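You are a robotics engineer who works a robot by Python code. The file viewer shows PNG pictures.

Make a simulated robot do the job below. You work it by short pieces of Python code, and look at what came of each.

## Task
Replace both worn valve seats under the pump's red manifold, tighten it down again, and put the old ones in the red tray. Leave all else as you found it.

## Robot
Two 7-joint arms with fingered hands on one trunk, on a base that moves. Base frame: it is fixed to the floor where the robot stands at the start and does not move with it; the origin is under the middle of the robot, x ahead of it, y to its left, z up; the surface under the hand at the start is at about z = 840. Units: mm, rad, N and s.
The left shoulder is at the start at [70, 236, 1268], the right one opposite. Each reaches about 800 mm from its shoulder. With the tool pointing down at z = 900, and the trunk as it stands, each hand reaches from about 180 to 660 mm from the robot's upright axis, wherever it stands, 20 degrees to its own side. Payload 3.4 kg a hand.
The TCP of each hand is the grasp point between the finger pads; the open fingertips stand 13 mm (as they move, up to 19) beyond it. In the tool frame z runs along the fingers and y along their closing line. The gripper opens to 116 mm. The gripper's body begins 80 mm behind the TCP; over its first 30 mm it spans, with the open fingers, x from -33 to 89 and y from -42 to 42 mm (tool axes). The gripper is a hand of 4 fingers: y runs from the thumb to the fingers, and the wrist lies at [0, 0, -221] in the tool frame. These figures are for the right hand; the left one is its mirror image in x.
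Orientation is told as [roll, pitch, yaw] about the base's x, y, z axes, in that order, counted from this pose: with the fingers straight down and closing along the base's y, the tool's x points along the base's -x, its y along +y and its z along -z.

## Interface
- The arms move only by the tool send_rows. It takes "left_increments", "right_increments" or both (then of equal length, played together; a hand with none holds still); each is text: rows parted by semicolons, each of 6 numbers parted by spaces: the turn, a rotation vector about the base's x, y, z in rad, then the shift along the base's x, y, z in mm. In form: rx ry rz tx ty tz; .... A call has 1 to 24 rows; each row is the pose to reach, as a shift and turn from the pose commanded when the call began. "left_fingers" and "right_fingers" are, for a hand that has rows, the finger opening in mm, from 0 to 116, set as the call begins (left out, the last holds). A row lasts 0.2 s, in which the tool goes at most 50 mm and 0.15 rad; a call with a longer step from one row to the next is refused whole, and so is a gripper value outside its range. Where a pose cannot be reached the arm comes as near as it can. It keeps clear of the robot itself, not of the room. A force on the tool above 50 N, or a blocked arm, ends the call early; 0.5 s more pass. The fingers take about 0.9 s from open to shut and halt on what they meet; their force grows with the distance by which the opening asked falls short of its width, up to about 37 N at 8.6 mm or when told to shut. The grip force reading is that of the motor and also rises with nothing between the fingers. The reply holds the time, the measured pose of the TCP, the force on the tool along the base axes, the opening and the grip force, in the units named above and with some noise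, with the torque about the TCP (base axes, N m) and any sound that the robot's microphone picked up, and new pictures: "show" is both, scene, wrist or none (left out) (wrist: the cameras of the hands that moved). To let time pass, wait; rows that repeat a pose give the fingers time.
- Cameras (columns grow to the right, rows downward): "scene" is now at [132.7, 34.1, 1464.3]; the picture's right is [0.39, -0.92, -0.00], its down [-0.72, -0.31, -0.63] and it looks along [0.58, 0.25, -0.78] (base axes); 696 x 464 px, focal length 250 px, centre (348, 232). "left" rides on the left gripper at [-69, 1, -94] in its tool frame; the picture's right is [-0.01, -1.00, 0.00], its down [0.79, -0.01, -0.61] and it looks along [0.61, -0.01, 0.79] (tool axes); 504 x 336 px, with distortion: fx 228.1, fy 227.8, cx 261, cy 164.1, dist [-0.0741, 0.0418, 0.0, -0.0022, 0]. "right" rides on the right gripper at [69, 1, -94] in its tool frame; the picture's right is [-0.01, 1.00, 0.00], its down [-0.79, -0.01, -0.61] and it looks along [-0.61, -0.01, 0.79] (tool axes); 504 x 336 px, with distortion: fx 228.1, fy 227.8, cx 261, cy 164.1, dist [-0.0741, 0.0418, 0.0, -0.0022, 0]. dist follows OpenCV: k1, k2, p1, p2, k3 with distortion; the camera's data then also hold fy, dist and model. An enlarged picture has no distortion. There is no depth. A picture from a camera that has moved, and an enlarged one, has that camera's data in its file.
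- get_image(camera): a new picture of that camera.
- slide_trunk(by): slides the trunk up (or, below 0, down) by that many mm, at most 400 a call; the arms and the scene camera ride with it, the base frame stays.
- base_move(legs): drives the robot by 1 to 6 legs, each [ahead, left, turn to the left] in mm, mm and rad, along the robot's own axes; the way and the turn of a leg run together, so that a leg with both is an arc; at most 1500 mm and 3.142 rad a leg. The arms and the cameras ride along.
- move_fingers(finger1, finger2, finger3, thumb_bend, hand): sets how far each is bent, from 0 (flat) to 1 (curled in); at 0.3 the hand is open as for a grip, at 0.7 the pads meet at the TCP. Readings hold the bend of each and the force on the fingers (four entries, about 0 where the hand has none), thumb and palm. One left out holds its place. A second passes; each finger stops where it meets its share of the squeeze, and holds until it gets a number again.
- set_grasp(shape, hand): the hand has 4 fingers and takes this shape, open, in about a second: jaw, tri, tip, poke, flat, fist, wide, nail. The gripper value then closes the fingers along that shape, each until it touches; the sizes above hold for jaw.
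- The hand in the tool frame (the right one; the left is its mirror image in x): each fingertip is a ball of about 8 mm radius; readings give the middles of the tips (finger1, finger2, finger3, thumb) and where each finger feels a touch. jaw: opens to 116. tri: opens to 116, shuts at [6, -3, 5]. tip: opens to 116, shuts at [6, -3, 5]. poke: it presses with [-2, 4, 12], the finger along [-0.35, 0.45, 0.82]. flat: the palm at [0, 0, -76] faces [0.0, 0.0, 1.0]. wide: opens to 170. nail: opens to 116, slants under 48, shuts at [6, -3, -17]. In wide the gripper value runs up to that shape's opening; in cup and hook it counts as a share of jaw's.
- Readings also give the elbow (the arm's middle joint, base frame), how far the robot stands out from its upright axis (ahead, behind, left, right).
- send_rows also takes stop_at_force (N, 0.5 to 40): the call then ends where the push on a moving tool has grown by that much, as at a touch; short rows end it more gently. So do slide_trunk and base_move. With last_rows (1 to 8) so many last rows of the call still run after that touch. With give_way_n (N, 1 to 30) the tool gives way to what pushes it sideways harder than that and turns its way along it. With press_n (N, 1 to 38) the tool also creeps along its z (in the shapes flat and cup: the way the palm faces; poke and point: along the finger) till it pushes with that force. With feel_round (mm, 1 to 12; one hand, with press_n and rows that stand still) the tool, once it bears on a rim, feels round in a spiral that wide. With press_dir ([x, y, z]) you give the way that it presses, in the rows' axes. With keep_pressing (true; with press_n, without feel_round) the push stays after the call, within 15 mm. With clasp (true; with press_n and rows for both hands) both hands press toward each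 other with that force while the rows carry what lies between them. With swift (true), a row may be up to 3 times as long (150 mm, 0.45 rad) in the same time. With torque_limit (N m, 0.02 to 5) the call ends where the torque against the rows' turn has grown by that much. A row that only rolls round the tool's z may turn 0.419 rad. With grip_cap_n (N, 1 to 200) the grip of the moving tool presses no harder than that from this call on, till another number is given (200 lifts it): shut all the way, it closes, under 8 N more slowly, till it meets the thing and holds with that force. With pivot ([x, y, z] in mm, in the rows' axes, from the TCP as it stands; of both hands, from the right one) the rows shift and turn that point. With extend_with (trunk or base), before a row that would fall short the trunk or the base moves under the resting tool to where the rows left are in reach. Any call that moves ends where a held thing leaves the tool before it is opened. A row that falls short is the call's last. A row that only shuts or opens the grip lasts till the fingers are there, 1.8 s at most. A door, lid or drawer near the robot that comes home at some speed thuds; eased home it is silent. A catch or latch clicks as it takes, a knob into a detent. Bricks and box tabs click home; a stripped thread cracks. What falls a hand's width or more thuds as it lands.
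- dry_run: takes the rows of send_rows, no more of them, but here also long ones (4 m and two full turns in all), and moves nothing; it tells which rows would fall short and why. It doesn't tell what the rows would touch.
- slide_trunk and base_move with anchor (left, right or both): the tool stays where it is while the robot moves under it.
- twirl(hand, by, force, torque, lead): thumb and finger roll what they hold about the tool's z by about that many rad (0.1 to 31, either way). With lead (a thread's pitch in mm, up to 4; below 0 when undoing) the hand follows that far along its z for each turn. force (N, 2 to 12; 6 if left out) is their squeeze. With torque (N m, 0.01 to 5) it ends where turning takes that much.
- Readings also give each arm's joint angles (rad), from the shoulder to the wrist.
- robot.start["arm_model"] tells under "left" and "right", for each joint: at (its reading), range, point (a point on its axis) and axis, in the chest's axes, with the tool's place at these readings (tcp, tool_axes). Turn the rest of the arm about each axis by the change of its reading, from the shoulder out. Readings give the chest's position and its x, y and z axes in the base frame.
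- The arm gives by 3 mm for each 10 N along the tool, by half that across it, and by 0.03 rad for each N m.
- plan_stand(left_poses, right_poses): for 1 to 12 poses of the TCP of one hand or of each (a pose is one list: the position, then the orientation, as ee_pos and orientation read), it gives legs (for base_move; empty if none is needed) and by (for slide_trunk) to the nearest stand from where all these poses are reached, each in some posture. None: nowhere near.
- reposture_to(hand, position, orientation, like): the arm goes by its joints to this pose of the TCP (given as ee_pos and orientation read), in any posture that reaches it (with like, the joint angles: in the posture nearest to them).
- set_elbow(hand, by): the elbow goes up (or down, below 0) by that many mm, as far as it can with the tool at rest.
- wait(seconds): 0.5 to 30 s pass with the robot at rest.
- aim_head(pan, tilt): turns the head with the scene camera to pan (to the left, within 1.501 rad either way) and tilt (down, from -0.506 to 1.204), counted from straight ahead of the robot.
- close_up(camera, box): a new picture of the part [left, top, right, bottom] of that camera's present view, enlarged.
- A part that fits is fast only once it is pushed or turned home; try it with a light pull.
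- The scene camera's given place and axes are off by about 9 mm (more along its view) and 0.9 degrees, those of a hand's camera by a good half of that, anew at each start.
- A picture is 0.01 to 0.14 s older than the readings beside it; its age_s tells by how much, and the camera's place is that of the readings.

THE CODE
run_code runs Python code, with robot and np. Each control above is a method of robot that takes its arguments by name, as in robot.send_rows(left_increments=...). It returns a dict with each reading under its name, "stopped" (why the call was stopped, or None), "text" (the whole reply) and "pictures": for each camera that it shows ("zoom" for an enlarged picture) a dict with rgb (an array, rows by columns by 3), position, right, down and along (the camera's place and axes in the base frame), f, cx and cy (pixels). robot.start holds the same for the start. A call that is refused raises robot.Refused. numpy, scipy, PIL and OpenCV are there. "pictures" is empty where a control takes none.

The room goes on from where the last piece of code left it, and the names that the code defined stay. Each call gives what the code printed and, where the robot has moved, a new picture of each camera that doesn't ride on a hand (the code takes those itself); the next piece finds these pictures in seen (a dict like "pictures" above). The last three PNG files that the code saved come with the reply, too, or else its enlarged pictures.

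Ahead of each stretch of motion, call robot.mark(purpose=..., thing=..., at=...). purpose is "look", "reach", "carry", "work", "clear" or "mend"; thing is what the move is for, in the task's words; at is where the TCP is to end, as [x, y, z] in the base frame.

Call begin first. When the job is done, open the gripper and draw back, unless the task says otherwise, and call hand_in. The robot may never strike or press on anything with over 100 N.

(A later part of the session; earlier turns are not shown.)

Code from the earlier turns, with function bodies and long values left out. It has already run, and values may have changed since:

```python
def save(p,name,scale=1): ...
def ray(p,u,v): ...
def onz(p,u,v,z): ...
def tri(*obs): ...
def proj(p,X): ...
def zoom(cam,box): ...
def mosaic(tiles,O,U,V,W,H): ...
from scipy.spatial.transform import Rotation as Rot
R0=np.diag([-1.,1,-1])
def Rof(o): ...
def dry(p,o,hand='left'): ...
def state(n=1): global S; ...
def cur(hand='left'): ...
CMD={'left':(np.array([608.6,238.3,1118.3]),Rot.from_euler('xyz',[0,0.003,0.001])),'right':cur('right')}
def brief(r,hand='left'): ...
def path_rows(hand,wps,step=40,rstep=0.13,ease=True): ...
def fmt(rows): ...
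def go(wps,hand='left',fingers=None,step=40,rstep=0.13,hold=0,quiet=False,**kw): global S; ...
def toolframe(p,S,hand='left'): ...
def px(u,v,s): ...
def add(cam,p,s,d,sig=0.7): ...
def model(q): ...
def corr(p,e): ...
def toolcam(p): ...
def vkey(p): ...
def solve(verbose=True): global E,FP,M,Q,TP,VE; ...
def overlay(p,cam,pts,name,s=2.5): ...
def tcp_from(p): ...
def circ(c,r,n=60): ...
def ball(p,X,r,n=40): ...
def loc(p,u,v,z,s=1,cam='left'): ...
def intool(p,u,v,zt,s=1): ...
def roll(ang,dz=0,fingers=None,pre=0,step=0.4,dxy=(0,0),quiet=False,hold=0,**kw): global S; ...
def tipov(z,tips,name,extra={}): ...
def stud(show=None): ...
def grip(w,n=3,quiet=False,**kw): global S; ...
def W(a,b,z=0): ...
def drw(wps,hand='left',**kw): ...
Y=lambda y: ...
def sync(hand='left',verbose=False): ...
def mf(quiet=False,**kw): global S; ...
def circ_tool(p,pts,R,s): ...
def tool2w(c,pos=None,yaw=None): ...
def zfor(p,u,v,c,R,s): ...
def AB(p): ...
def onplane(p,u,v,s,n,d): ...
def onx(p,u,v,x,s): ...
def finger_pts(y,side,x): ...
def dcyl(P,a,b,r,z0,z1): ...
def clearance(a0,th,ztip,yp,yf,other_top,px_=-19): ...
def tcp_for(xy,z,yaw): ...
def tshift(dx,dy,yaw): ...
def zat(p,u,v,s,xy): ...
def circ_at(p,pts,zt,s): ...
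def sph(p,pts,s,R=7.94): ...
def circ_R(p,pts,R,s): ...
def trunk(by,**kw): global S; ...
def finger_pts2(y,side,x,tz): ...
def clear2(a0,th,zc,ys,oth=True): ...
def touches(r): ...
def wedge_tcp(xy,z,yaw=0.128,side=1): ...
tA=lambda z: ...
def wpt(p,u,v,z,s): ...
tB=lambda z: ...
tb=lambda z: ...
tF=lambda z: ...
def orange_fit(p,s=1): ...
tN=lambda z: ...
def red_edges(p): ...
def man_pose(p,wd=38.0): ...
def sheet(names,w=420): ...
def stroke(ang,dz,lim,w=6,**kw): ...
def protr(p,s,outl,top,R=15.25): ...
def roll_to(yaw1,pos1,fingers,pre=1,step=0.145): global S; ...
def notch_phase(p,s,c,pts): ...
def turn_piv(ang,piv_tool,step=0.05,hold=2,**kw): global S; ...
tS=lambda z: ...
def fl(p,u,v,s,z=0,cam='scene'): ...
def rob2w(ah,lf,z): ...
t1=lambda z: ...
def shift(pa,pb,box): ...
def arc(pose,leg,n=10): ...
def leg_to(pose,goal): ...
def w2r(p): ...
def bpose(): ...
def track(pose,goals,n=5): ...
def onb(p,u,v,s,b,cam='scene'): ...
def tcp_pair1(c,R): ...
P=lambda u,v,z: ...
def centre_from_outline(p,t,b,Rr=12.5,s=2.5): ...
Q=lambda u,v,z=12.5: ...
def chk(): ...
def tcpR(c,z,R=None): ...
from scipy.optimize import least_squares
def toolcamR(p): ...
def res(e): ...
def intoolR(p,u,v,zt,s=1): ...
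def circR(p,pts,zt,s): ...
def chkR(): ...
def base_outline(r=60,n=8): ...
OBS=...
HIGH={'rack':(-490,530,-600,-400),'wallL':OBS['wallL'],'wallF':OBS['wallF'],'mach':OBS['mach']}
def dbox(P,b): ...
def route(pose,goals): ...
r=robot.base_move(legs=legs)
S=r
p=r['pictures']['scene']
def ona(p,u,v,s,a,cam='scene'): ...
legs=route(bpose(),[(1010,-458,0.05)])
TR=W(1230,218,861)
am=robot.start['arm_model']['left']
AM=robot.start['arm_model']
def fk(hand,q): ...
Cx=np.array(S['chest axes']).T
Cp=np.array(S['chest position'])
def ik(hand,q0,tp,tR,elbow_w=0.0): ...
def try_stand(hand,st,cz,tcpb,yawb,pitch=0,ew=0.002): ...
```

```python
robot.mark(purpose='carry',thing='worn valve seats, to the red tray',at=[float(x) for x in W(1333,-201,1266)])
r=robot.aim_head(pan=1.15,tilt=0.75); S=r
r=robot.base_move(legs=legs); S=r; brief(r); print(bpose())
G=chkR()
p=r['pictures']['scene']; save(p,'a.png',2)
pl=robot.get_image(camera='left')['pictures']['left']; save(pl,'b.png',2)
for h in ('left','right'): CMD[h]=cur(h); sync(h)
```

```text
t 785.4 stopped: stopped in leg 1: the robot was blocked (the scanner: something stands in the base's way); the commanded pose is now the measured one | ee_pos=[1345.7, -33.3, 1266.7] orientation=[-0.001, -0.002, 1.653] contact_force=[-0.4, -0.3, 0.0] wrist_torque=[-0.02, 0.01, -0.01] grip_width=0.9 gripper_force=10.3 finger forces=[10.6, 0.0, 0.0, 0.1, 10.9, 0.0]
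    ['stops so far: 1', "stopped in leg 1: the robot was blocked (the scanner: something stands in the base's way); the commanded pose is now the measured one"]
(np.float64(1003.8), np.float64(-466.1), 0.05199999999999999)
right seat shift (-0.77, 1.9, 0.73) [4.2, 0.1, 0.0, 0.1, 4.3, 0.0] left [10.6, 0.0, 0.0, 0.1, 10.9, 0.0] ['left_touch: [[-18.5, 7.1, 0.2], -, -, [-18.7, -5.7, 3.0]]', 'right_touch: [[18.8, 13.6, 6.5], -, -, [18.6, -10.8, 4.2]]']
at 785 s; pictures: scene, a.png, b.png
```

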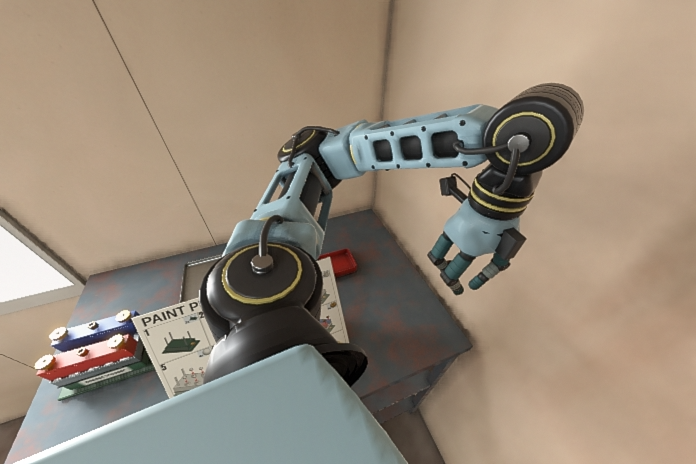

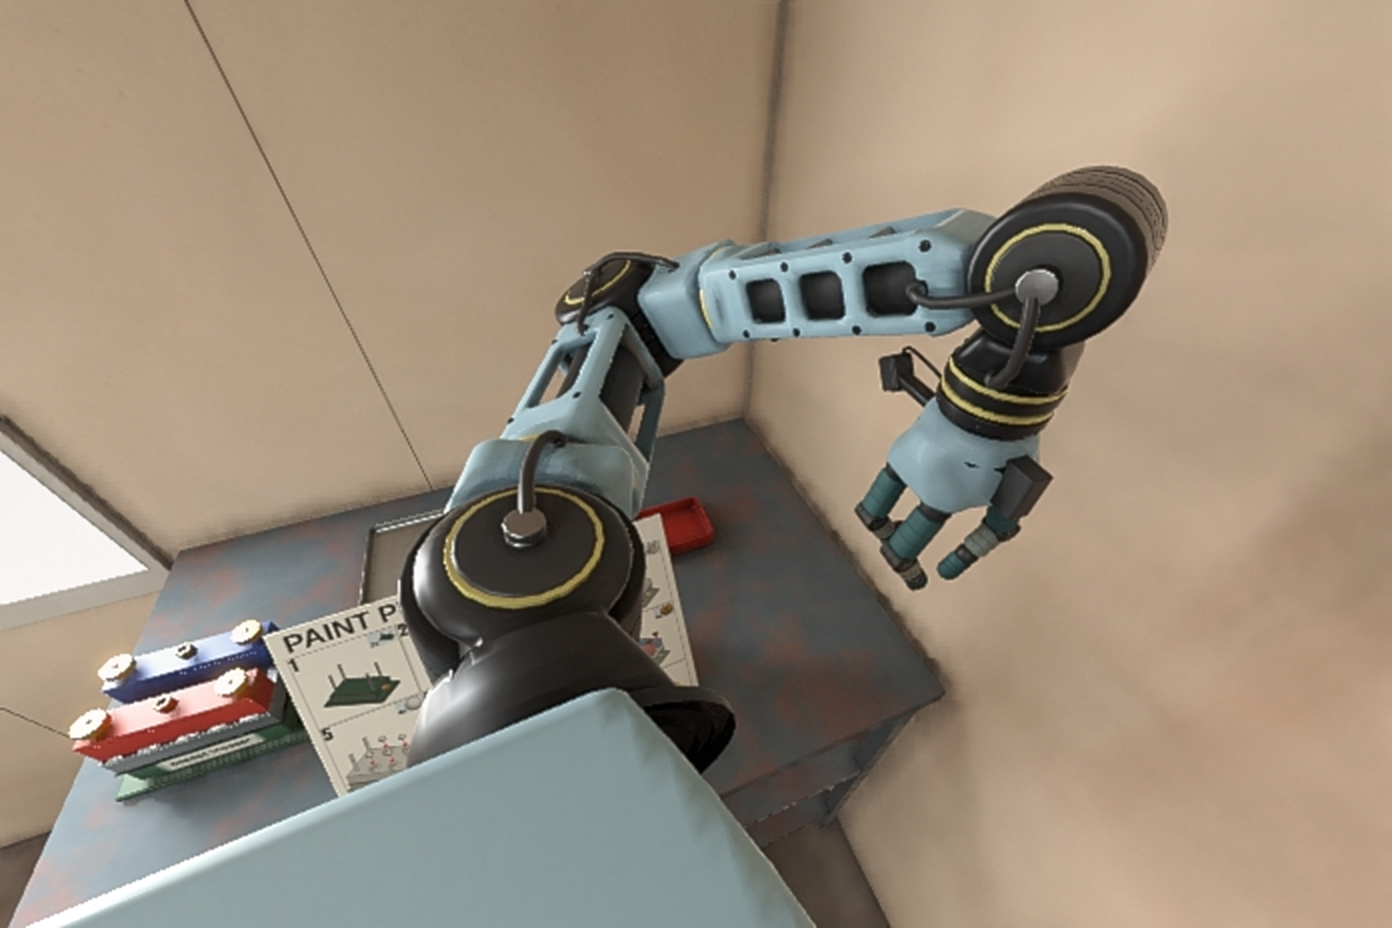

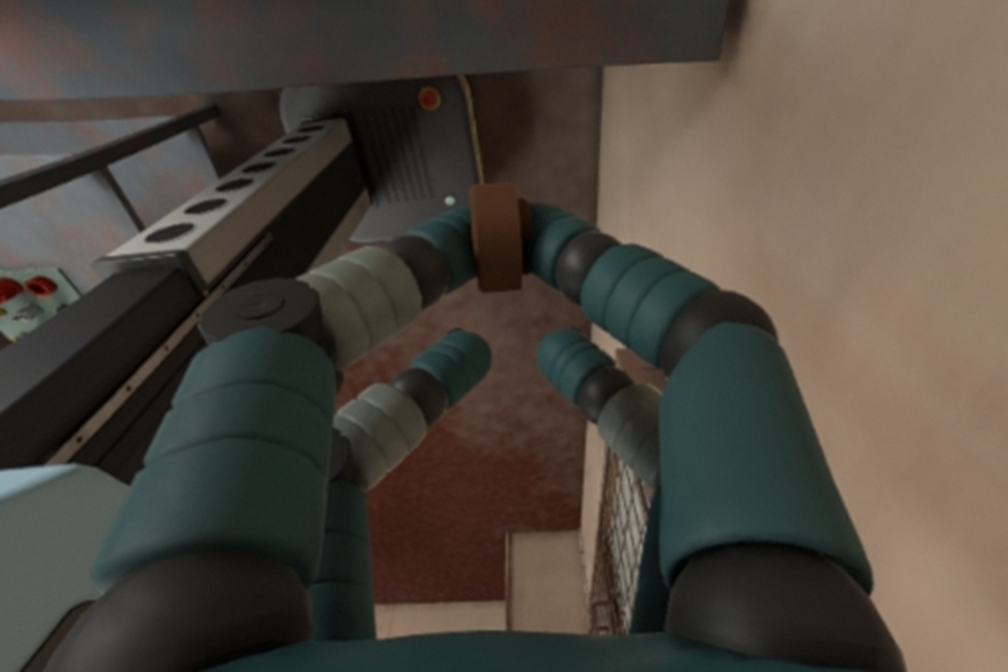

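```python
save(G,'b.png',1.5)
pzs=zoom('scene',[300,232,384,288]); save(pzs,'a.png',1.5)
for n,u,v,z in [('tray far R',700,497,875),('tray near R',716,541,875),('b1 corner',944,692,842),('b1 far',746,419,842)]:
    print(n,fl(p,u,v,2,z))
for b in (-60,-37,-10): print(b,onb(p,264,634,2,b),onb(p,660,515,2,b))
print(AB(np.array(S['left_ee_pos'])),AB(np.array(S['left_elbow'])))
```

```text
tray far R [1334.  252.  875.]
tray near R [1323.  142.  875.]
b1 corner [1541. -205.  842.]
b1 far [1540.  486.  842.]
-60 [ 839.  -60. 1201.] [1172.  -60. 1216.]
-37 [ 820.  -37. 1173.] [1178.  -37. 1189.]
-10 [ 799.  -10. 1141.] [1185.  -10. 1158.]
[1330.  -207.5 1266.7] [1169.9   26.9 1368.3]
at 785 s; pictures: b.png, a.png
```

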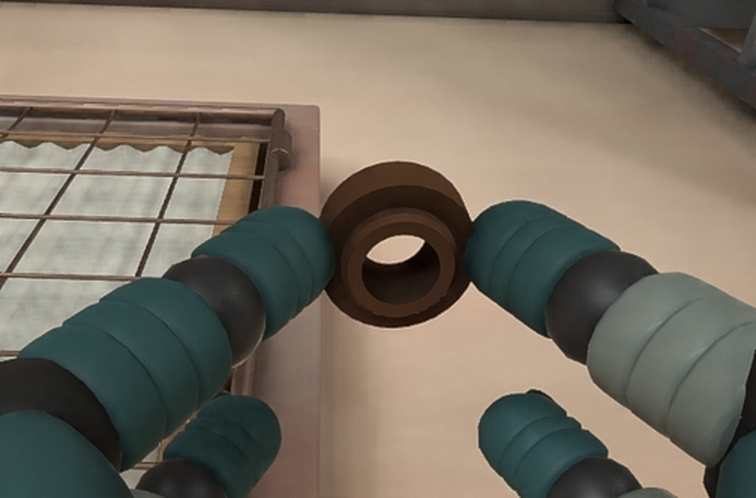

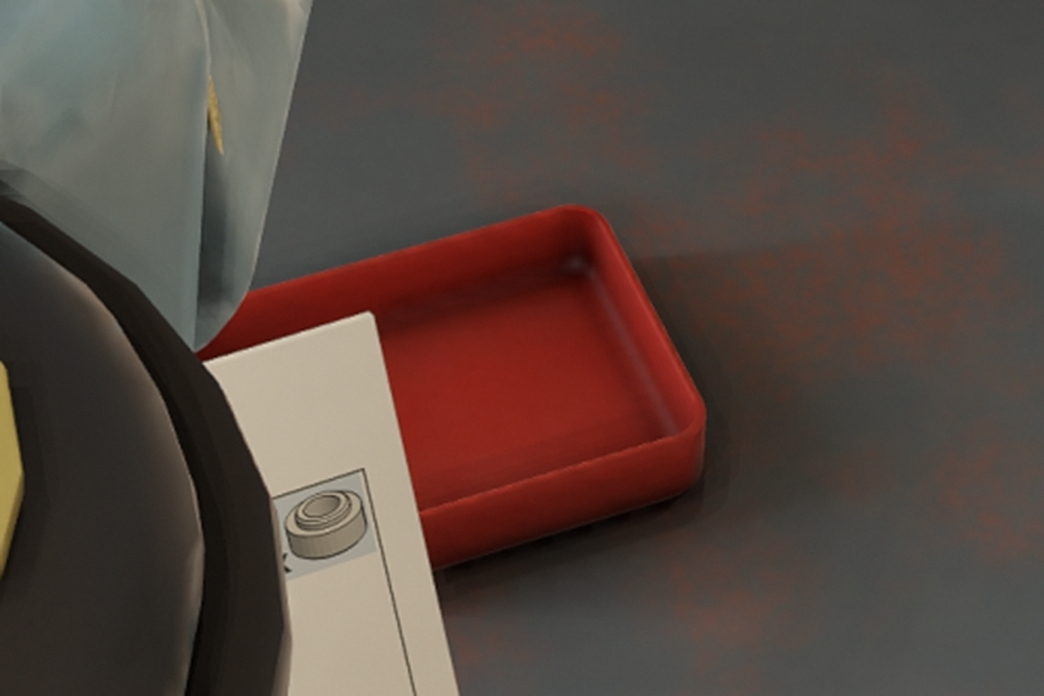

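```python
RL=Rot.from_euler('z',1.65)
wp=[(W(1320,-170,1262),RL,20),(W(1290,30,1215),RL,36),(W(1258,190,1090),RL,36),(W(1255,195,1040),RL,25)]
t=drw(wp+[(W(1255,195,862),RL,45)]); print(t[:400])
if t.startswith('every'):
    robot.mark(purpose='carry',thing='worn valve seat (left hand) into the red tray',at=[float(x) for x in W(1255,195,862)])
    go(wp); print(AB(np.array(S['left_elbow'])),S['left_joint angles'],touches(S),S['chest position'])
    pl=robot.get_image(camera='left')['pictures']['left']; save(pl,'b.png',2.5)
```

```text
every row is in reach
left fingertips at the last pose, as now bent (base frame): [[1210.0, 374.0, 858.0], [1209.0, 336.0, 858.0], [1236.0, 338.0, 858.0], [1226.0, 376.0, 857.0]]
t 789.9 stopped: None | ee_pos=[1222.5, 356.7, 1038.7] orientation=[-0.001, 0.0, 1.653] contact_force=[0.1, 0.8, -0.1] wrist_torque=[-0.02, 0.01, 0.0] grip_width=0.4 gripper_force=10.8 finger forces=[10.5, 0.1, 0.0, 0.0, 10.9, 0.0]
    ["left joints allow a turn about the tool's z of: [2.443, -3.491]", 'stops so far: 1']
[1018.    44.3 1380.6] [1.108, 1.787, -1.569, 1.412, -1.389, 1.143, -0.518] ['left_touch: [[-19.6, 7.1, 2.2], -, -, [-19.2, -5.5, 3.6]]', 'right_touch: [[17.3, 14.2, 5.6], -, -, [19.0, -10.7, 4.6]]'] [1060.9, -332.2, 1368.9]
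at 790 s; pictures: scene, b.png
```

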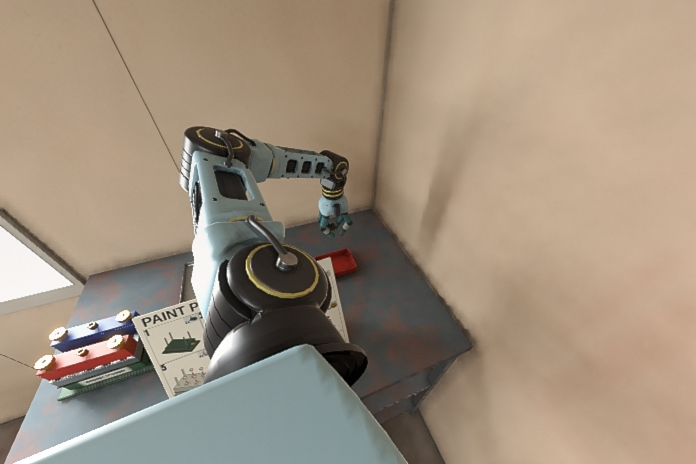

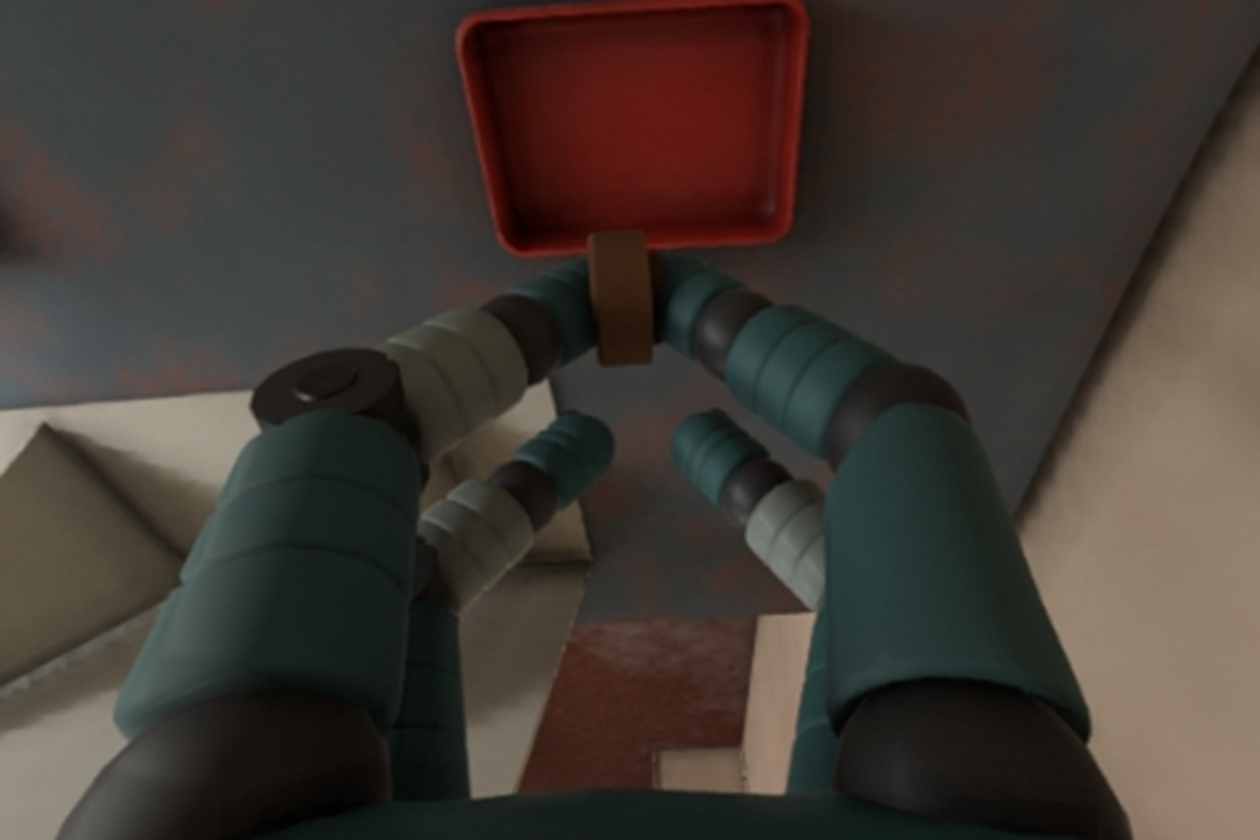

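```python
for z in (870,880):
    C=np.array([fl(pl,u,v,2.5,z,'left') for (u,v) in [(453,12),(812,-8),(793,241),(503,258)]]); print(z,C[:,:2],C.mean(0))
C=np.array([fl(pl,u,v,2.5,845,'left') for (u,v) in [(478,42),(785,25),(775,210),(515,222)]]); print(C[:,:2],C.mean(0))
print(fl(pl,548,380,2.5,842,'left'))
```

```text
870 [[1189.  259.]
 [1328.  260.]
 [1330.  160.]
 [1188.  158.]] [1258.75  209.25  870.  ]
880 [[1192.  259.]
 [1325.  260.]
 [1328.  164.]
 [1191.  162.]] [1259.    211.25  880.  ]
[[1190.  247.]
 [1323.  248.]
 [1325.  167.]
 [1191.  166.]] [1257.25  207.    845.  ]
[1192.   64.  842.]
at 790 s; pictures: none, as the robot has not moved
```

```python
off=np.array(S['left_ee_pos'])-CMD['left'][0]; print(off)
RL2=Rot.from_euler('z',1.68)
T=W(1275,207,0)-off*[1,1,0]
go([(T+[0,0,940],RL2,34),(T+[0,0,880],RL2,20)])
print(AB(np.array(S['left_ee_pos'])),AB(np.array(S['left_elbow'])))
pl=robot.get_image(camera='left')['pictures']['left']; save(pl,'a.png',2)
q=AB(np.array(S['left_ee_pos']))
if not S['stopped'] and abs(q[0]-1275)<6 and abs(q[1]-207)<6:
    go([(T+[0,0,857],RL2,4)],stop_at_force=3); print(touches(S))
    pl=robot.get_image(camera='left')['pictures']['left']; save(pl,'b.png',2)
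```

```text
[ 3.3684812   0.65458174 -1.3       ]
t 791.8 stopped: None | ee_pos=[1233.8, 368.8, 878.5] orientation=[0.0, 0.003, 1.678] contact_force=[0.7, -1.4, -0.3] wrist_torque=[0.0, -0.01, -0.02] grip_width=0.3 gripper_force=10.7 finger forces=[11.2, 0.0, 0.0, 0.0, 10.9, 0.1]
    ["left joints allow a turn about the tool's z of: [2.269, -3.84]", 'stops so far: 1']
[1271.2  205.7  878.5] [1114.2   32.1 1298.8]
t 793.8 stopped: stopped in row 6 (left hand): the force on the tool changed by as much as was asked; the commanded pose now lies on the row's line, as far along as the tool got | ee_pos=[1234.9, 369.2, 859.3] orientation=[0.0, 0.0, 1.68] contact_force=[-0.9, 0.2, 0.6] wrist_torque=[-0.01, 0.06, -0.03] grip_width=0.4 gripper_force=12.0 finger forces=[12.5, 0.0, 0.0, 0.1, 11.6, 0.0]
    ["left joints allow a turn about the tool's z of: [2.094, -3.84]", 'stops so far: 1', "stopped in row 6 (left hand): the force on the tool changed by as much as was asked; the commanded pose now lies on the row's line, as far along as the tool got"]
['left_touch: [[-19.7, 6.4, 2.3], -, -, [-18.5, -6.1, 2.9]]', 'right_touch: [[18.2, 14.3, 6.4], -, -, [18.7, -11.1, 5.6]]']
at 794 s; pictures: scene, a.png, b.png
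```

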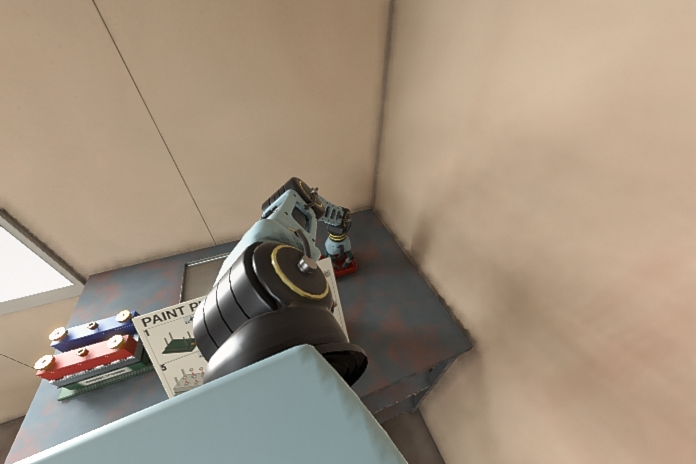

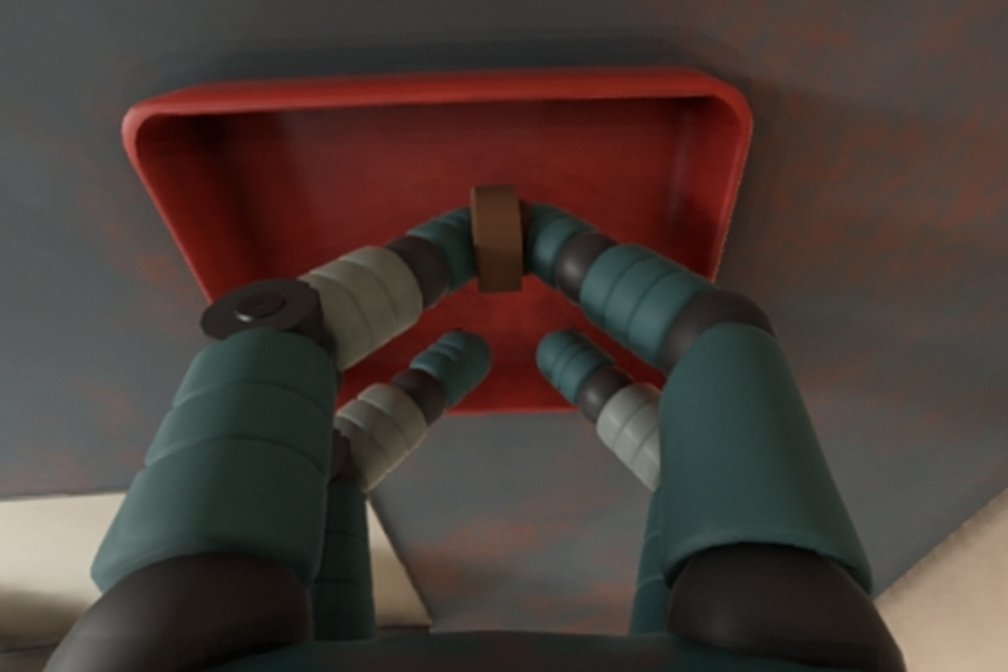

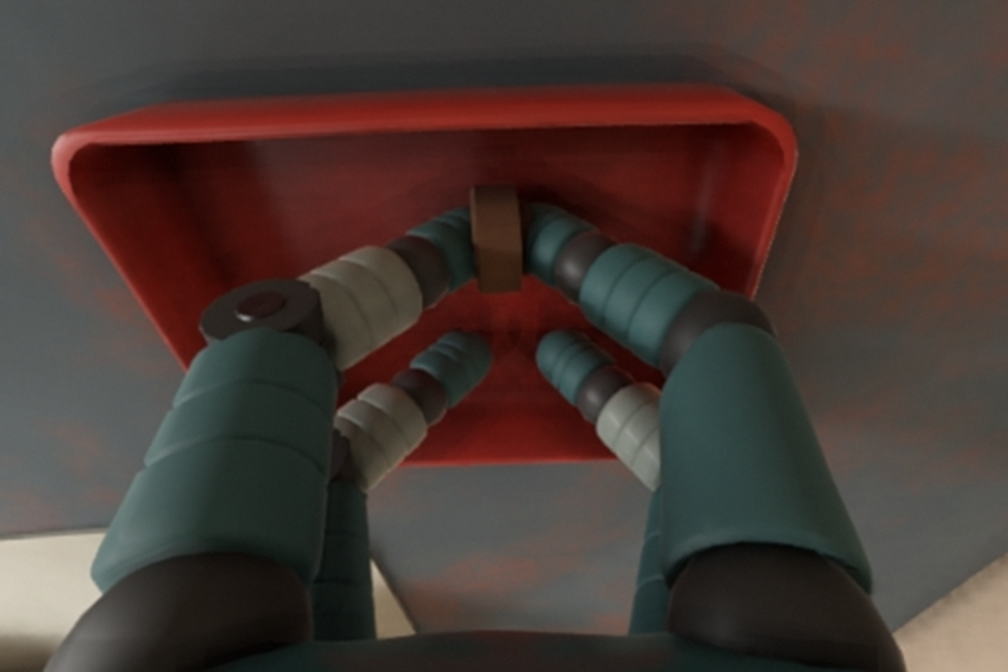

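```python
robot.mark(purpose='clear',thing='worn valve seat in the red tray',at=[float(x) for x in T+[0,0,1040]])
mf(finger1=0.615,thumb_bend=0.615)
pl=robot.get_image(camera='left')['pictures']['left']; save(pl,'a.png',2)
CMD['left']=(CMD['left'][0],RL2); sync()
if max(S['left_finger forces'])<1:
    p0=CMD['left'][0]
    go([(p0+[0,0,30],None,15),(p0+[0,0,150],None,40)])
    pl=robot.get_image(camera='left')['pictures']['left']; save(pl,'b.png',2); print(AB(np.array(S['left_elbow'])),S['right_finger forces'])
```

```text
t 794.9 stopped: None | ee_pos=[1234.9, 369.0, 859.0] orientation=[0.0, 0.002, 1.68] contact_force=[0.3, -0.6, -0.6] wrist_torque=[0.02, -0.01, 0.03] grip_width=28.3 gripper_force=0.0 finger forces=[0.0, 0.1, 0.0, 0.0, 0.0, 0.0]
    ['stops so far: 1']
    [[-19.3, 22.3, 5.4], [19.2, 11.9, 4.1], [19.1, -16.0, 3.7], [-18.4, -21.4, 4.5]] [0.61, 0.67, 0.64, 0.6] ['right_touch: [[18.1, 13.8, 5.5], -, -, [19.3, -11.6, 5.3]]']
t 796.5 stopped: None | ee_pos=[1234.3, 371.1, 1007.7] orientation=[0.0, -0.001, 1.68] contact_force=[0.4, 0.4, -0.4] wrist_torque=[0.01, -0.03, 0.0] grip_width=27.8 gripper_force=0.0 finger forces=[0.1, 0.1, 0.0, 0.1, 0.0, 0.0]
    ["left joints allow a turn about the tool's z of: [2.443, -3.491]", 'stops so far: 1']
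[1048.1   45.5 1367.9] [4.1, 0.1, 0.1, 0.0, 4.2, 0.0]
at 796 s; pictures: scene, a.png, b.png
```

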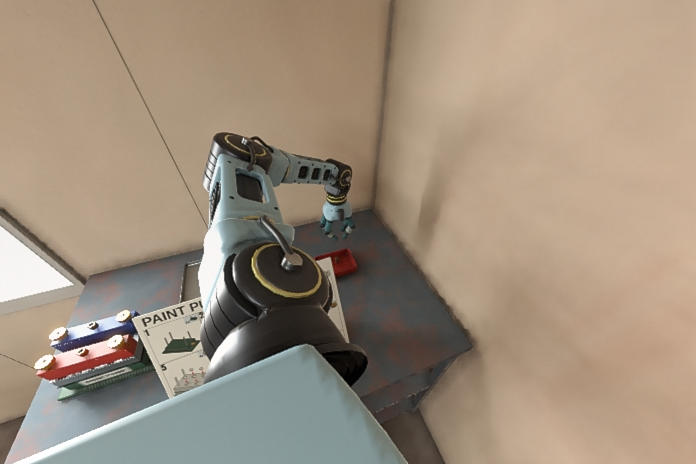

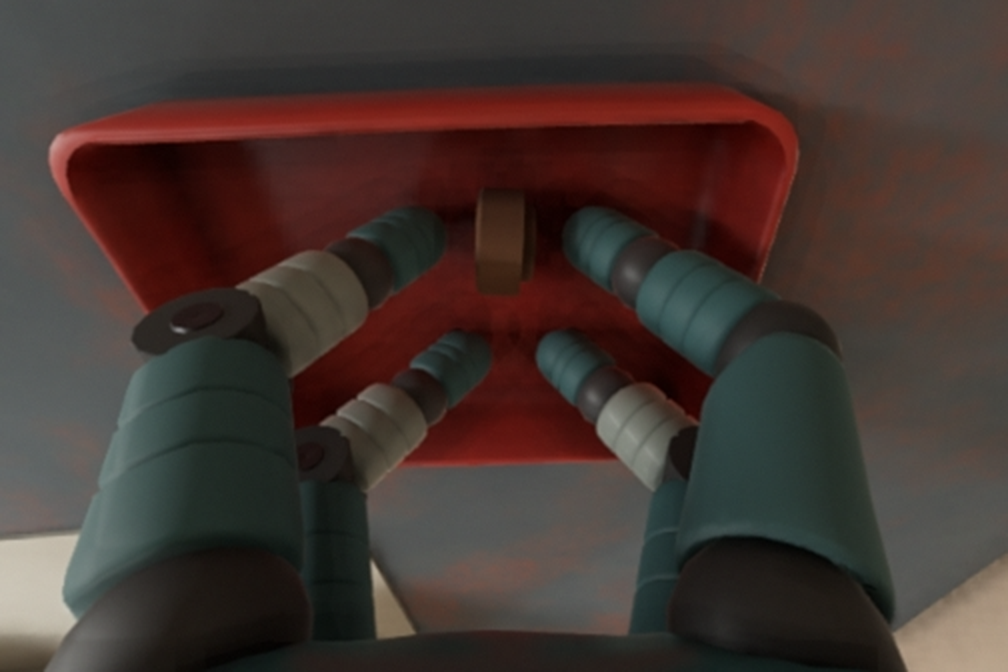

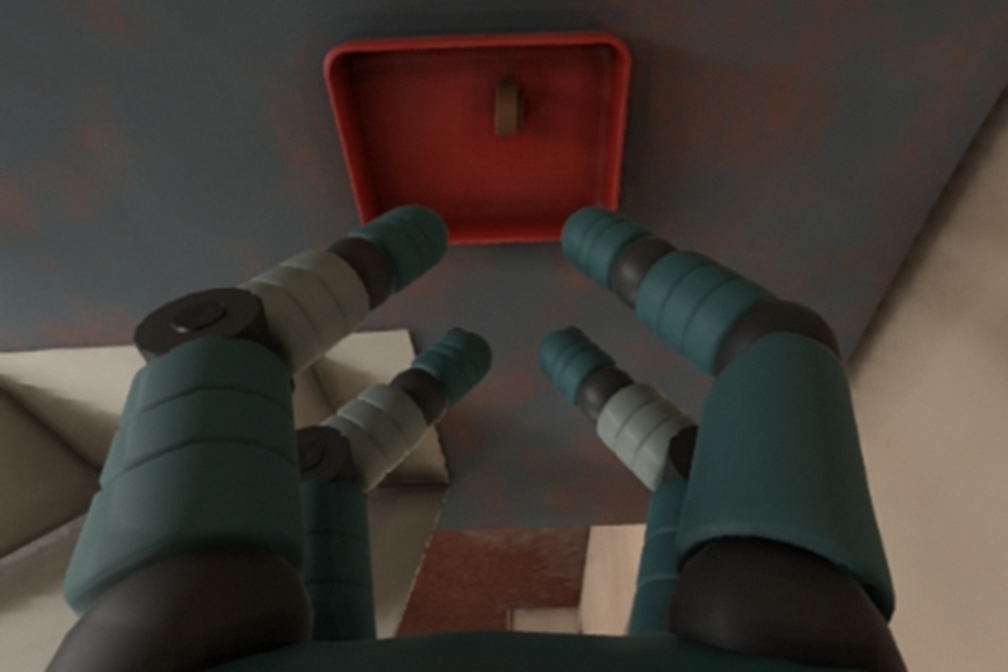

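```python
S2=fl(pl,508,108,2,857,'left'); print(S2,[tuple(fl(pl,u,v,2,872,'left')[:2]) for (u,v) in [(320,42),(633,30),(617,240),(368,247)]])
def clear_at(a,b,yaw,pitch=0,dz=0):
    Rm=(Rot.from_euler('z',yaw)*Rot.from_euler('y',pitch)).as_matrix()@R0
    c1=np.array([a,b,854+dz]); pts=[]
    for x,y0 in ((0,22),(-38,26)):
        for sg in (1,-1):
            for h in np.linspace(0,35,8): pts.append(c1+Rm@np.array([x,sg*(y0+0.72*h),-h]))
    P=np.array(pts); up=np.maximum(P[:,2]-872,0)
    dw=np.minimum(np.minimum(P[:,0]-1193,1324-P[:,0]),np.minimum(P[:,1]-164,255-P[:,1])); dw=np.where(dw>0,np.hypot(dw,up),up)
    ds=np.hypot(np.maximum(np.abs(P[:,0]-S2[0])-7.5,0),np.maximum(np.hypot(P[:,1]-S2[1],P[:,2]-857)-12.5,0))
    own=min(a-1193,b-164,255-b,np.hypot(max(abs(a-S2[0])-7.5,0),max(abs(b-S2[1])-12.5,0)))-12.5
    return min(dw.min()-9,ds.min()-9,own)
best=[]
for yaw in np.arange(0,6.28,0.157):
    m=max((clear_at(a,b,yaw),a,b) for a in range(1206,1310,3) for b in range(176,246,3)); best.append((round(m[0],1),m[1],m[2],round(yaw,2)))
print(sorted(best,reverse=True)[:12])
```

```text
[1272.  227.  857.] [(np.float64(1190.0), np.float64(260.0)), (np.float64(1328.0), np.float64(262.0)), (np.float64(1331.0), np.float64(160.0)), (np.float64(1190.0), np.float64(158.0))]
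[(np.float64(5.0), 1257, 191, np.float64(1.26)), (np.float64(4.5), 1263, 197, np.float64(1.41)), (np.float64(4.0), 1269, 197, np.float64(1.57)), (np.float64(3.3), 1272, 197, np.float64(1.73)), (np.float64(1.6), 1278, 194, np.float64(1.88)), (np.float64(1.6), 1257, 191, np.float64(1.1)), (np.float64(-1.2), 1284, 194, np.float64(2.04)), (np.float64(-2.2), 1254, 194, np.float64(0.94)), (np.float64(-2.7), 1287, 194, np.float64(2.2)), (np.float64(-2.9), 1254, 242, np.float64(4.87)), (np.float64(-3.0), 1233, 227, np.float64(5.18)), (np.float64(-3.2), 1257, 209, np.float64(4.71))]
at 796 s; pictures: none, as the robot has not moved
```

```python
tgt=rob2w(355,80,1250)
wp=[(W(1285,170,1130),RL2,45),(W(1315,20,1235),RL2,45),(tgt,Rot.from_euler('z',1.45),45)]
t=drw(wp); print(len(path_rows('left',wp)[0]),t[:80],AB(tgt))
if t.startswith('every'):
    robot.mark(purpose='clear',thing='red tray',at=[float(x) for x in tgt])
    go(wp,fingers=116); print(w2r(S['left_elbow']),S['left_elbow'][2],S['stands out'],S['right_finger forces'])
    OBS['bench1']=(420,1600,-200,500)
    legs=route(bpose(),[(975,-590,-0.35),(975,-600,-1.6),(1000,-590,-2.75),(1225,-480,-3.14)])
```

```text
17 every row is in reach
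left fingertips at the last pose, as now bent (base frame) [1354.1 -367.7 1250. ]
t 801.2 stopped: None | ee_pos=[1390.5, -189.0, 1252.2] orientation=[0.001, 0.003, 1.453] contact_force=[-0.5, 0.1, -0.2] wrist_torque=[0.01, 0.01, 0.02] grip_width=115.1 gripper_force=0.1 finger forces=[0.0, 0.0, 0.0, 0.2, 0.0, 0.1]
    ["left joints allow a turn about the tool's z of: [4.189, -1.92]", 'stops so far: 1']
[305.67238444 371.4085532 ] 1406.8 [434.0, 263.0, 440.0, 551.0] [4.1, 0.0, 0.0, 0.1, 4.2, 0.1]
(975, -590, -0.35) [-10.2, -127.7, -0.402] base {'bench2': 138, 'bench1': 39} hands {'wallF': 104, 'filter': 35} elbows {'wallF': 85, 'filter': 186}
(975, -600, -1.6) [8.8, -6.0, -1.25] base {'bench2': 124, 'bench1': 72} hands {'wallF': 130, 'filter': 61} elbows {'wallF': 17, 'filter': -48}
(1000, -590, -2.75) [-23.7, 15.7, -1.15] base {'bench2': 171, 'bench1': 69} hands {} elbows {'wallF': 149, 'filter': 79}
(1225, -480, -3.14) [-243.7, -64.3, -0.39] base {'bench1': 53, 'wallF': 66} hands {} elbows {}
at 801 s; pictures: scene
```

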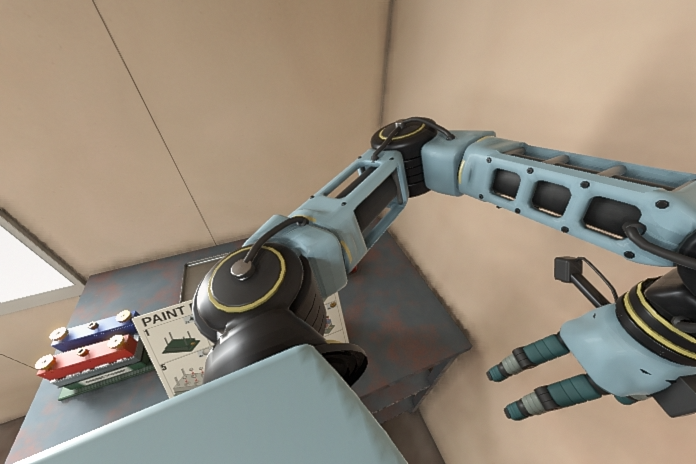

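```python
OBS['bench2']=(-515,515,-930,-345)
legs=route(bpose(),[(915,-580,-0.3),(900,-585,-1.4),(1010,-590,-2.7),(1225,-482,-3.1416)])
```

```text
(915, -580, -0.3) [-74.4, -124.7, -0.352] base {'bench2': 97, 'bench1': 39} hands {'wallF': 107, 'filter': 37} elbows {'wallF': 156, 'filter': 187}
(900, -585, -1.4) [-6.5, -15.3, -1.1] base {'bench2': 73, 'bench1': 63} hands {'wallF': 188, 'filter': 122} elbows {'wallF': 86, 'filter': 23}
(1010, -590, -2.7) [-49.7, 107.3, -1.3] base {'bench2': 139, 'bench1': 49} hands {} elbows {'wallF': 164, 'filter': 94}
(1225, -482, -3.1416) [-235.3, -58.8, -0.442] base {'bench1': 53, 'wallF': 66} hands {} elbows {}
at 801 s; pictures: none, as the robot has not moved
```

```python
legs=route(bpose(),[(910,-580,-0.3),(895,-590,-1.4),(1010,-600,-2.7),(1220,-482,-3.1416)])
robot.mark(purpose='carry',thing='worn valve seat (right hand) to the red tray',at=[float(x) for x in W(880,-242,1270)])
r=robot.aim_head(pan=-1.3,tilt=0.75); S=r
r=robot.base_move(legs=legs); S=r; brief(r,'right'); print(bpose())
G=chkR(); save(G,'b.png',1.5)
p=r['pictures']['scene']; save(p,'a.png',2)
for h in ('left','right'): CMD[h]=cur(h); sync(h)
print(AB(np.array(S['right_ee_pos'])),AB(np.array(S['right_elbow'])))
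```

```text
(910, -580, -0.3) [-79.4, -125.3, -0.352] base {'bench2': 92, 'bench1': 39} hands {'wallF': 107, 'filter': 37} elbows {'wallF': 160, 'filter': 187}
(895, -590, -1.4) [-2.5, -18.8, -1.1] base {'bench2': 69, 'bench1': 65} hands {'wallF': 193, 'filter': 126} elbows {'wallF': 90, 'filter': 26}
(1010, -600, -2.7) [-47.4, 114.6, -1.3] base {'bench2': 134, 'bench1': 56} hands {} elbows {'wallF': 169, 'filter': 99}
(1220, -482, -3.1416) [-232.6, -69.7, -0.442] base {'bench1': 55, 'wallF': 71} hands {} elbows {}
t 813.1 stopped: None | ee_pos=[893.3, -134.8, 1270.5] orientation=[0.002, -0.006, -2.968] contact_force=[-0.6, 0.1, 0.6] wrist_torque=[-0.03, -0.05, 0.01] grip_width=20.5 gripper_force=3.8 finger forces=[3.8, 0.0, 0.1, 0.0, 3.9, 0.1]
    ['stops so far: 1']
(np.float64(1221.9), np.float64(-475.8), -3.0949999999999998)
right seat shift (-1.16, 3.46, 0.804) [3.8, 0.0, 0.1, 0.0, 3.9, 0.1] left [0.0, 0.0, 0.0, 0.0, 0.1, 0.0] ['right_touch: [[17.6, 14.1, 5.9], -, -, [18.6, -11.3, 4.5]]']
[ 868.3 -249.5 1270.5] [1006.9   -2.  1384.8]
at 813 s; pictures: scene, b.png, a.png
```

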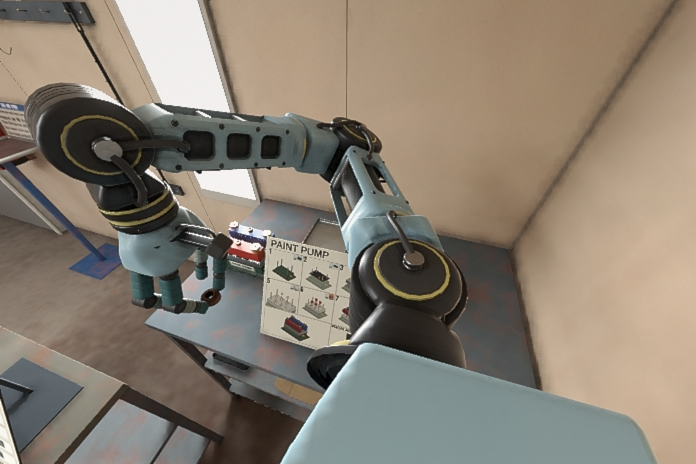

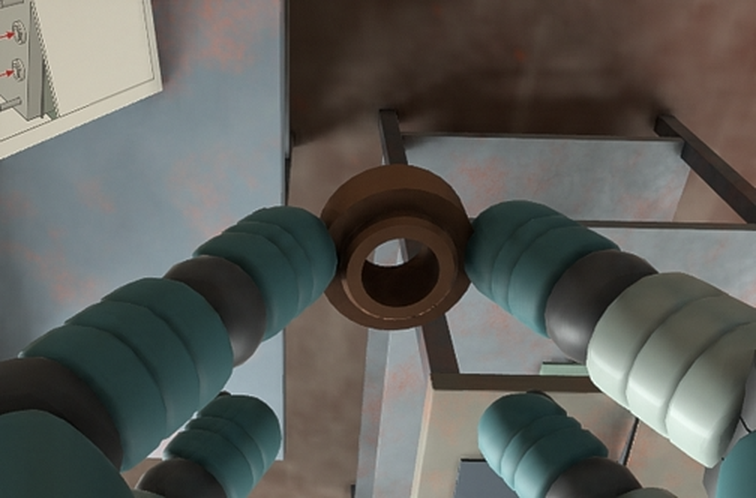

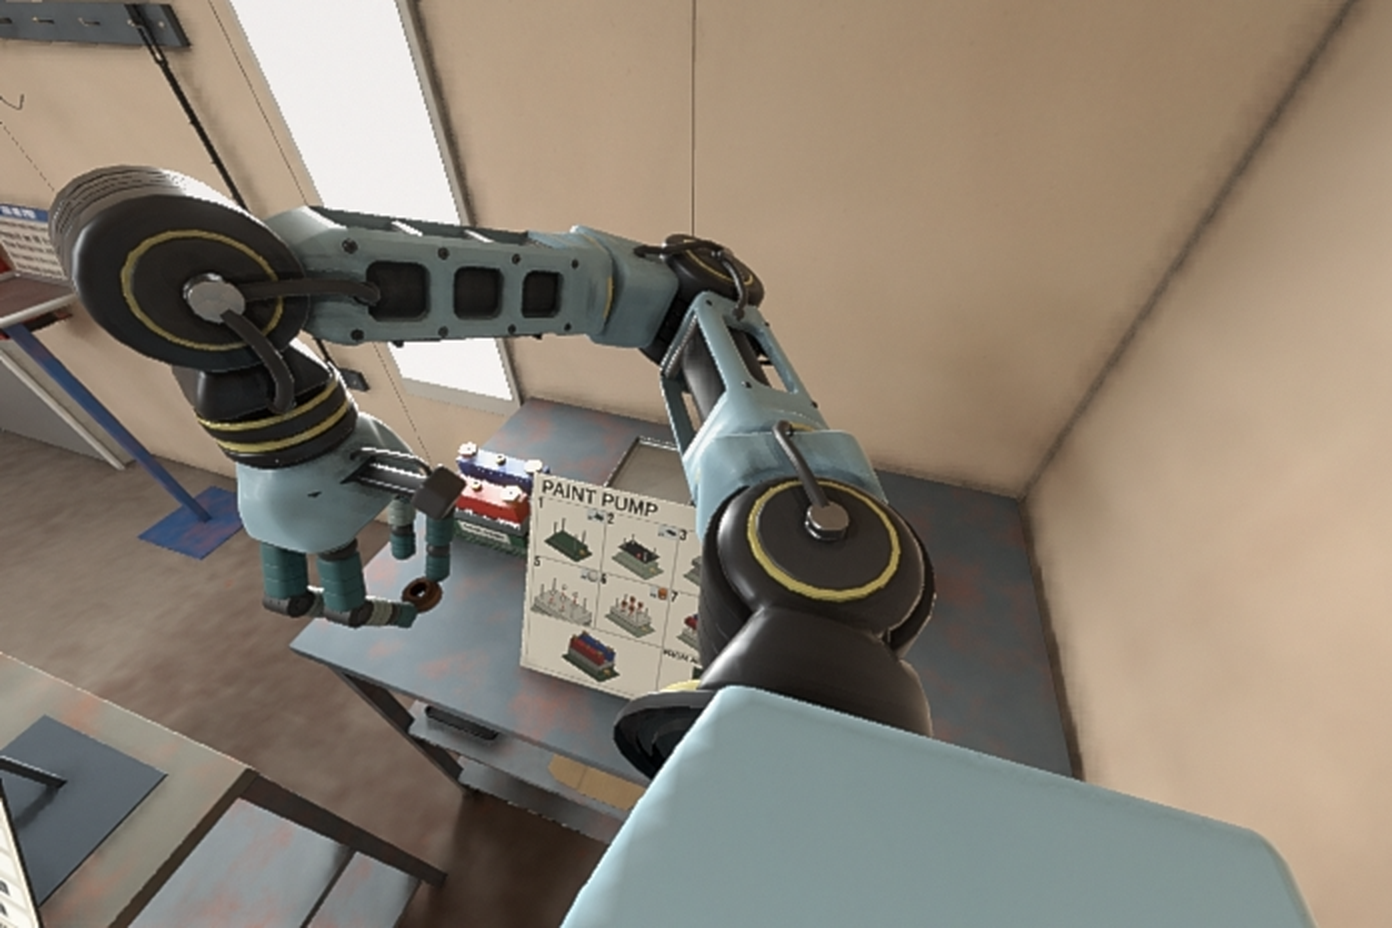

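```python
Z=lambda y: Rot.from_euler('z',y)
wp=[(W(872,-225,1268),Z(-3.03),14),(W(920,-40,1255),Z(-3.5),34),(W(1060,120,1225),Z(-4.0),36),(W(1235,205,1120),Z(-4.5),36),(W(1267,215,1030),Z(-4.583),32)]
rows,_=path_rows('right',wp); print(len(rows))
t=drw(wp,'right'); print(t[:500])
t2=robot.dry_run(right_increments=fmt(rows[1::2]+[rows[-1]]+[list(np.array(rows[-1])+[0,0,0,0,0,-k]) for k in (60,120,172)]))['text']; print(t2[:500])
```

```text
25
Traceback (most recent call last):
  File "code282", line 4, in <module>
    t=drw(wp,'right'); print(t[:500])
  File "code37", line 3, in drw
    rows,_=path_rows(hand,wps,**kw); return robot.dry_run(**{hand+'_increments':fmt(rows)})['text']
                                            ~~~~~~~~~~~~~^^^^^^^^^^^^^^^^^^^^^^^^^^^^^^^^^^
Refused: the rows must be a list of 1 to 24 entries
at 813 s; pictures: none, as the robot has not moved
```

```python
wp=[(W(872,-225,1268),Z(-3.03),14),(W(920,-40,1255),Z(-3.5),39),(W(1060,120,1225),Z(-4.0),38),(W(1235,205,1120),Z(-4.5),38),(W(1267,215,1030),Z(-4.583),33)]
rows,_=path_rows('right',wp); print(len(rows))
t=drw(wp,'right'); print(t[:500])
t2=robot.dry_run(right_increments=fmt(rows[1::2]+[rows[-1]]+[list(np.array(rows[-1])+[0,0,0,0,0,-k]) for k in (60,120,172)]))['text']; print(t2[:500])
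```

```text
22
right hand would fall short: row 17, 18, 19, 20, 21, 22 (row 17: joint 2, 6 at its end (1 is at the shoulder); short by 18.0 mm and 0.035 rad; another posture of the arm reaches the last pose; with extend_with the robot looks for a place from which the rows are in reach)
right fingertips at the last pose, as now bent (base frame): [[1211.0, 356.0, 1024.0], [1200.0, 393.0, 1025.0], [1252.0, 400.0, 1025.0], [1247.0, 361.0, 1025.0]]
right hand would fall short: row 9, 10, 11, 12, 13, 14, 15 (row 9: joint 2, 6 at its end (1 is at the shoulder); short by 50.0 mm and 0.105 rad; another posture of the arm reaches the last pose; with extend_with the robot looks for a place from which the rows are in reach)
right fingertips at the last pose, as now bent (base frame): [[1211.0, 356.0, 852.0], [1200.0, 393.0, 853.0], [1252.0, 400.0, 853.0], [1247.0, 361.0, 853.0]]
at 813 s; pictures: scene
```

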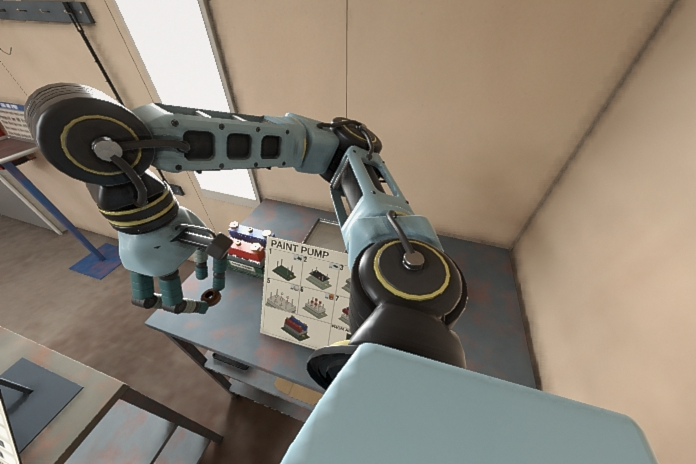

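```python
def dr2(wp):
    rows,_=path_rows('right',wp,rstep=0.2)
    return len(rows),robot.dry_run(right_increments=fmt(rows))['text'].split('\n')[0][:230]
A0=[(W(920,-40,1255),Z(-3.5),70)]
c={
'a':A0+[(W(1020,170,1215),Z(-4.1),70),(W(1100,215,1050),Z(-4.5),60),(W(1267,215,940),Z(-4.583),40),(W(1267,215,860),Z(-4.583),40)],
'b':A0+[(W(1020,170,1215),Z(-4.1),70),(W(1100,215,960),Z(-4.5),60),(W(1267,215,920),Z(-4.583),40),(W(1267,215,860),Z(-4.583),40)],
'c':A0+[(W(1060,170,1215),Z(-4.1),70),(W(1200,215,1050),Z(-4.5),50),(W(1267,215,940),Z(-4.583),40),(W(1267,215,860),Z(-4.583),40)],
'd':A0+[(W(1060,190,1215),Z(-4.1),70),(W(1160,215,1100),Z(-4.5),50),(W(1240,215,980),Z(-4.583),40),(W(1267,215,900),Z(-4.583),40),(W(1267,215,860),Z(-4.583),40)]}
for k,w in c.items(): print(k,dr2(w))
print(S['right_joint angles'],AM['right']['range'])
```

```text
a (19, 'every row is in reach')
b (20, 'every row is in reach')
c (19, 'every row is in reach')
d (20, 'every row is in reach')
[1.595, 1.203, -1.14, 2.269, -1.265, 1.904, 2.691] [[-1.15192, 2.96706], [-0.40143, 2.56563], [-2.56563, 2.56563], [0.03491, 2.51327], [-2.86234, 2.86234], [-2.00713, 2.00713], [-3.00197, 3.00197]]
at 813 s; pictures: scene
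```

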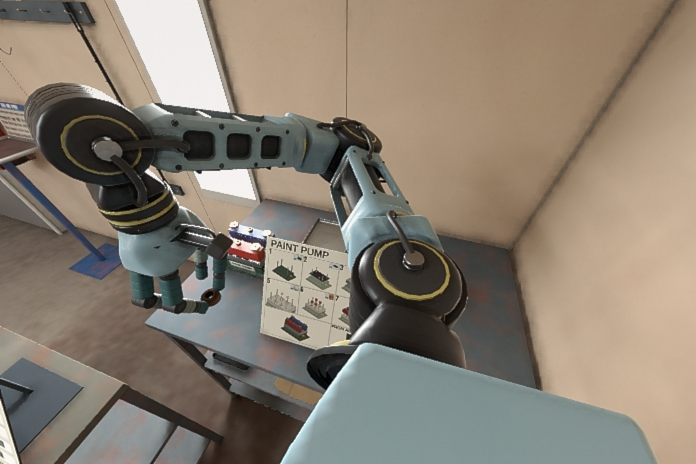

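```python
wp=[(W(872,-225,1268),Z(-3.03),14),(W(920,-40,1255),Z(-3.5),39),(W(1060,170,1215),Z(-4.1),38),(W(1200,215,1050),Z(-4.5),38),(W(1228,215,1005),Z(-4.583),27)]
rows,_=path_rows('right',wp); t=drw(wp,'right'); print(len(rows),t[:200])
if t.startswith('every'):
    robot.mark(purpose='carry',thing='worn valve seat (right hand) into the red tray',at=[float(x) for x in W(1268,216,860)])
    go(wp,hand='right'); print(AB(np.array(S['right_ee_pos'])),AB(np.array(S['right_elbow'])),S['right_joint angles'],touches(S))
    pr=robot.get_image(camera='right')['pictures']['right']; save(pr,'b.png',2.5)
```

```text
22 every row is in reach
right fingertips at the last pose, as now bent (base frame): [[1172.0, 351.0, 999.0], [1162.0, 388.0, 1000.0], [1213.0, 395.0, 1000.0], [1208.0, 356.0, 1000.0]]
t 818.9 stopped: None | ee_pos=[1189.5, 372.2, 1003.7] orientation=[-0.003, 0.004, 1.704] contact_force=[0.4, -0.3, -0.1] wrist_torque=[0.01, 0.01, -0.04] grip_width=20.5 gripper_force=3.5 finger forces=[4.0, 0.0, 0.0, 0.0, 3.8, 0.0]
    ["right joints allow a turn about the tool's z of: [1.92, -5.061]", 'stops so far: 1']
[1227.7  214.9 1003.7] [1325.   -38.2 1365.7] [1.51, 2.45, -2.044, 1.361, -1.403, 1.086, 2.042] ['right_touch: [[17.3, 13.2, 6.0], -, -, [18.9, -9.9, 5.0]]']
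at 819 s; pictures: scene, b.png
```

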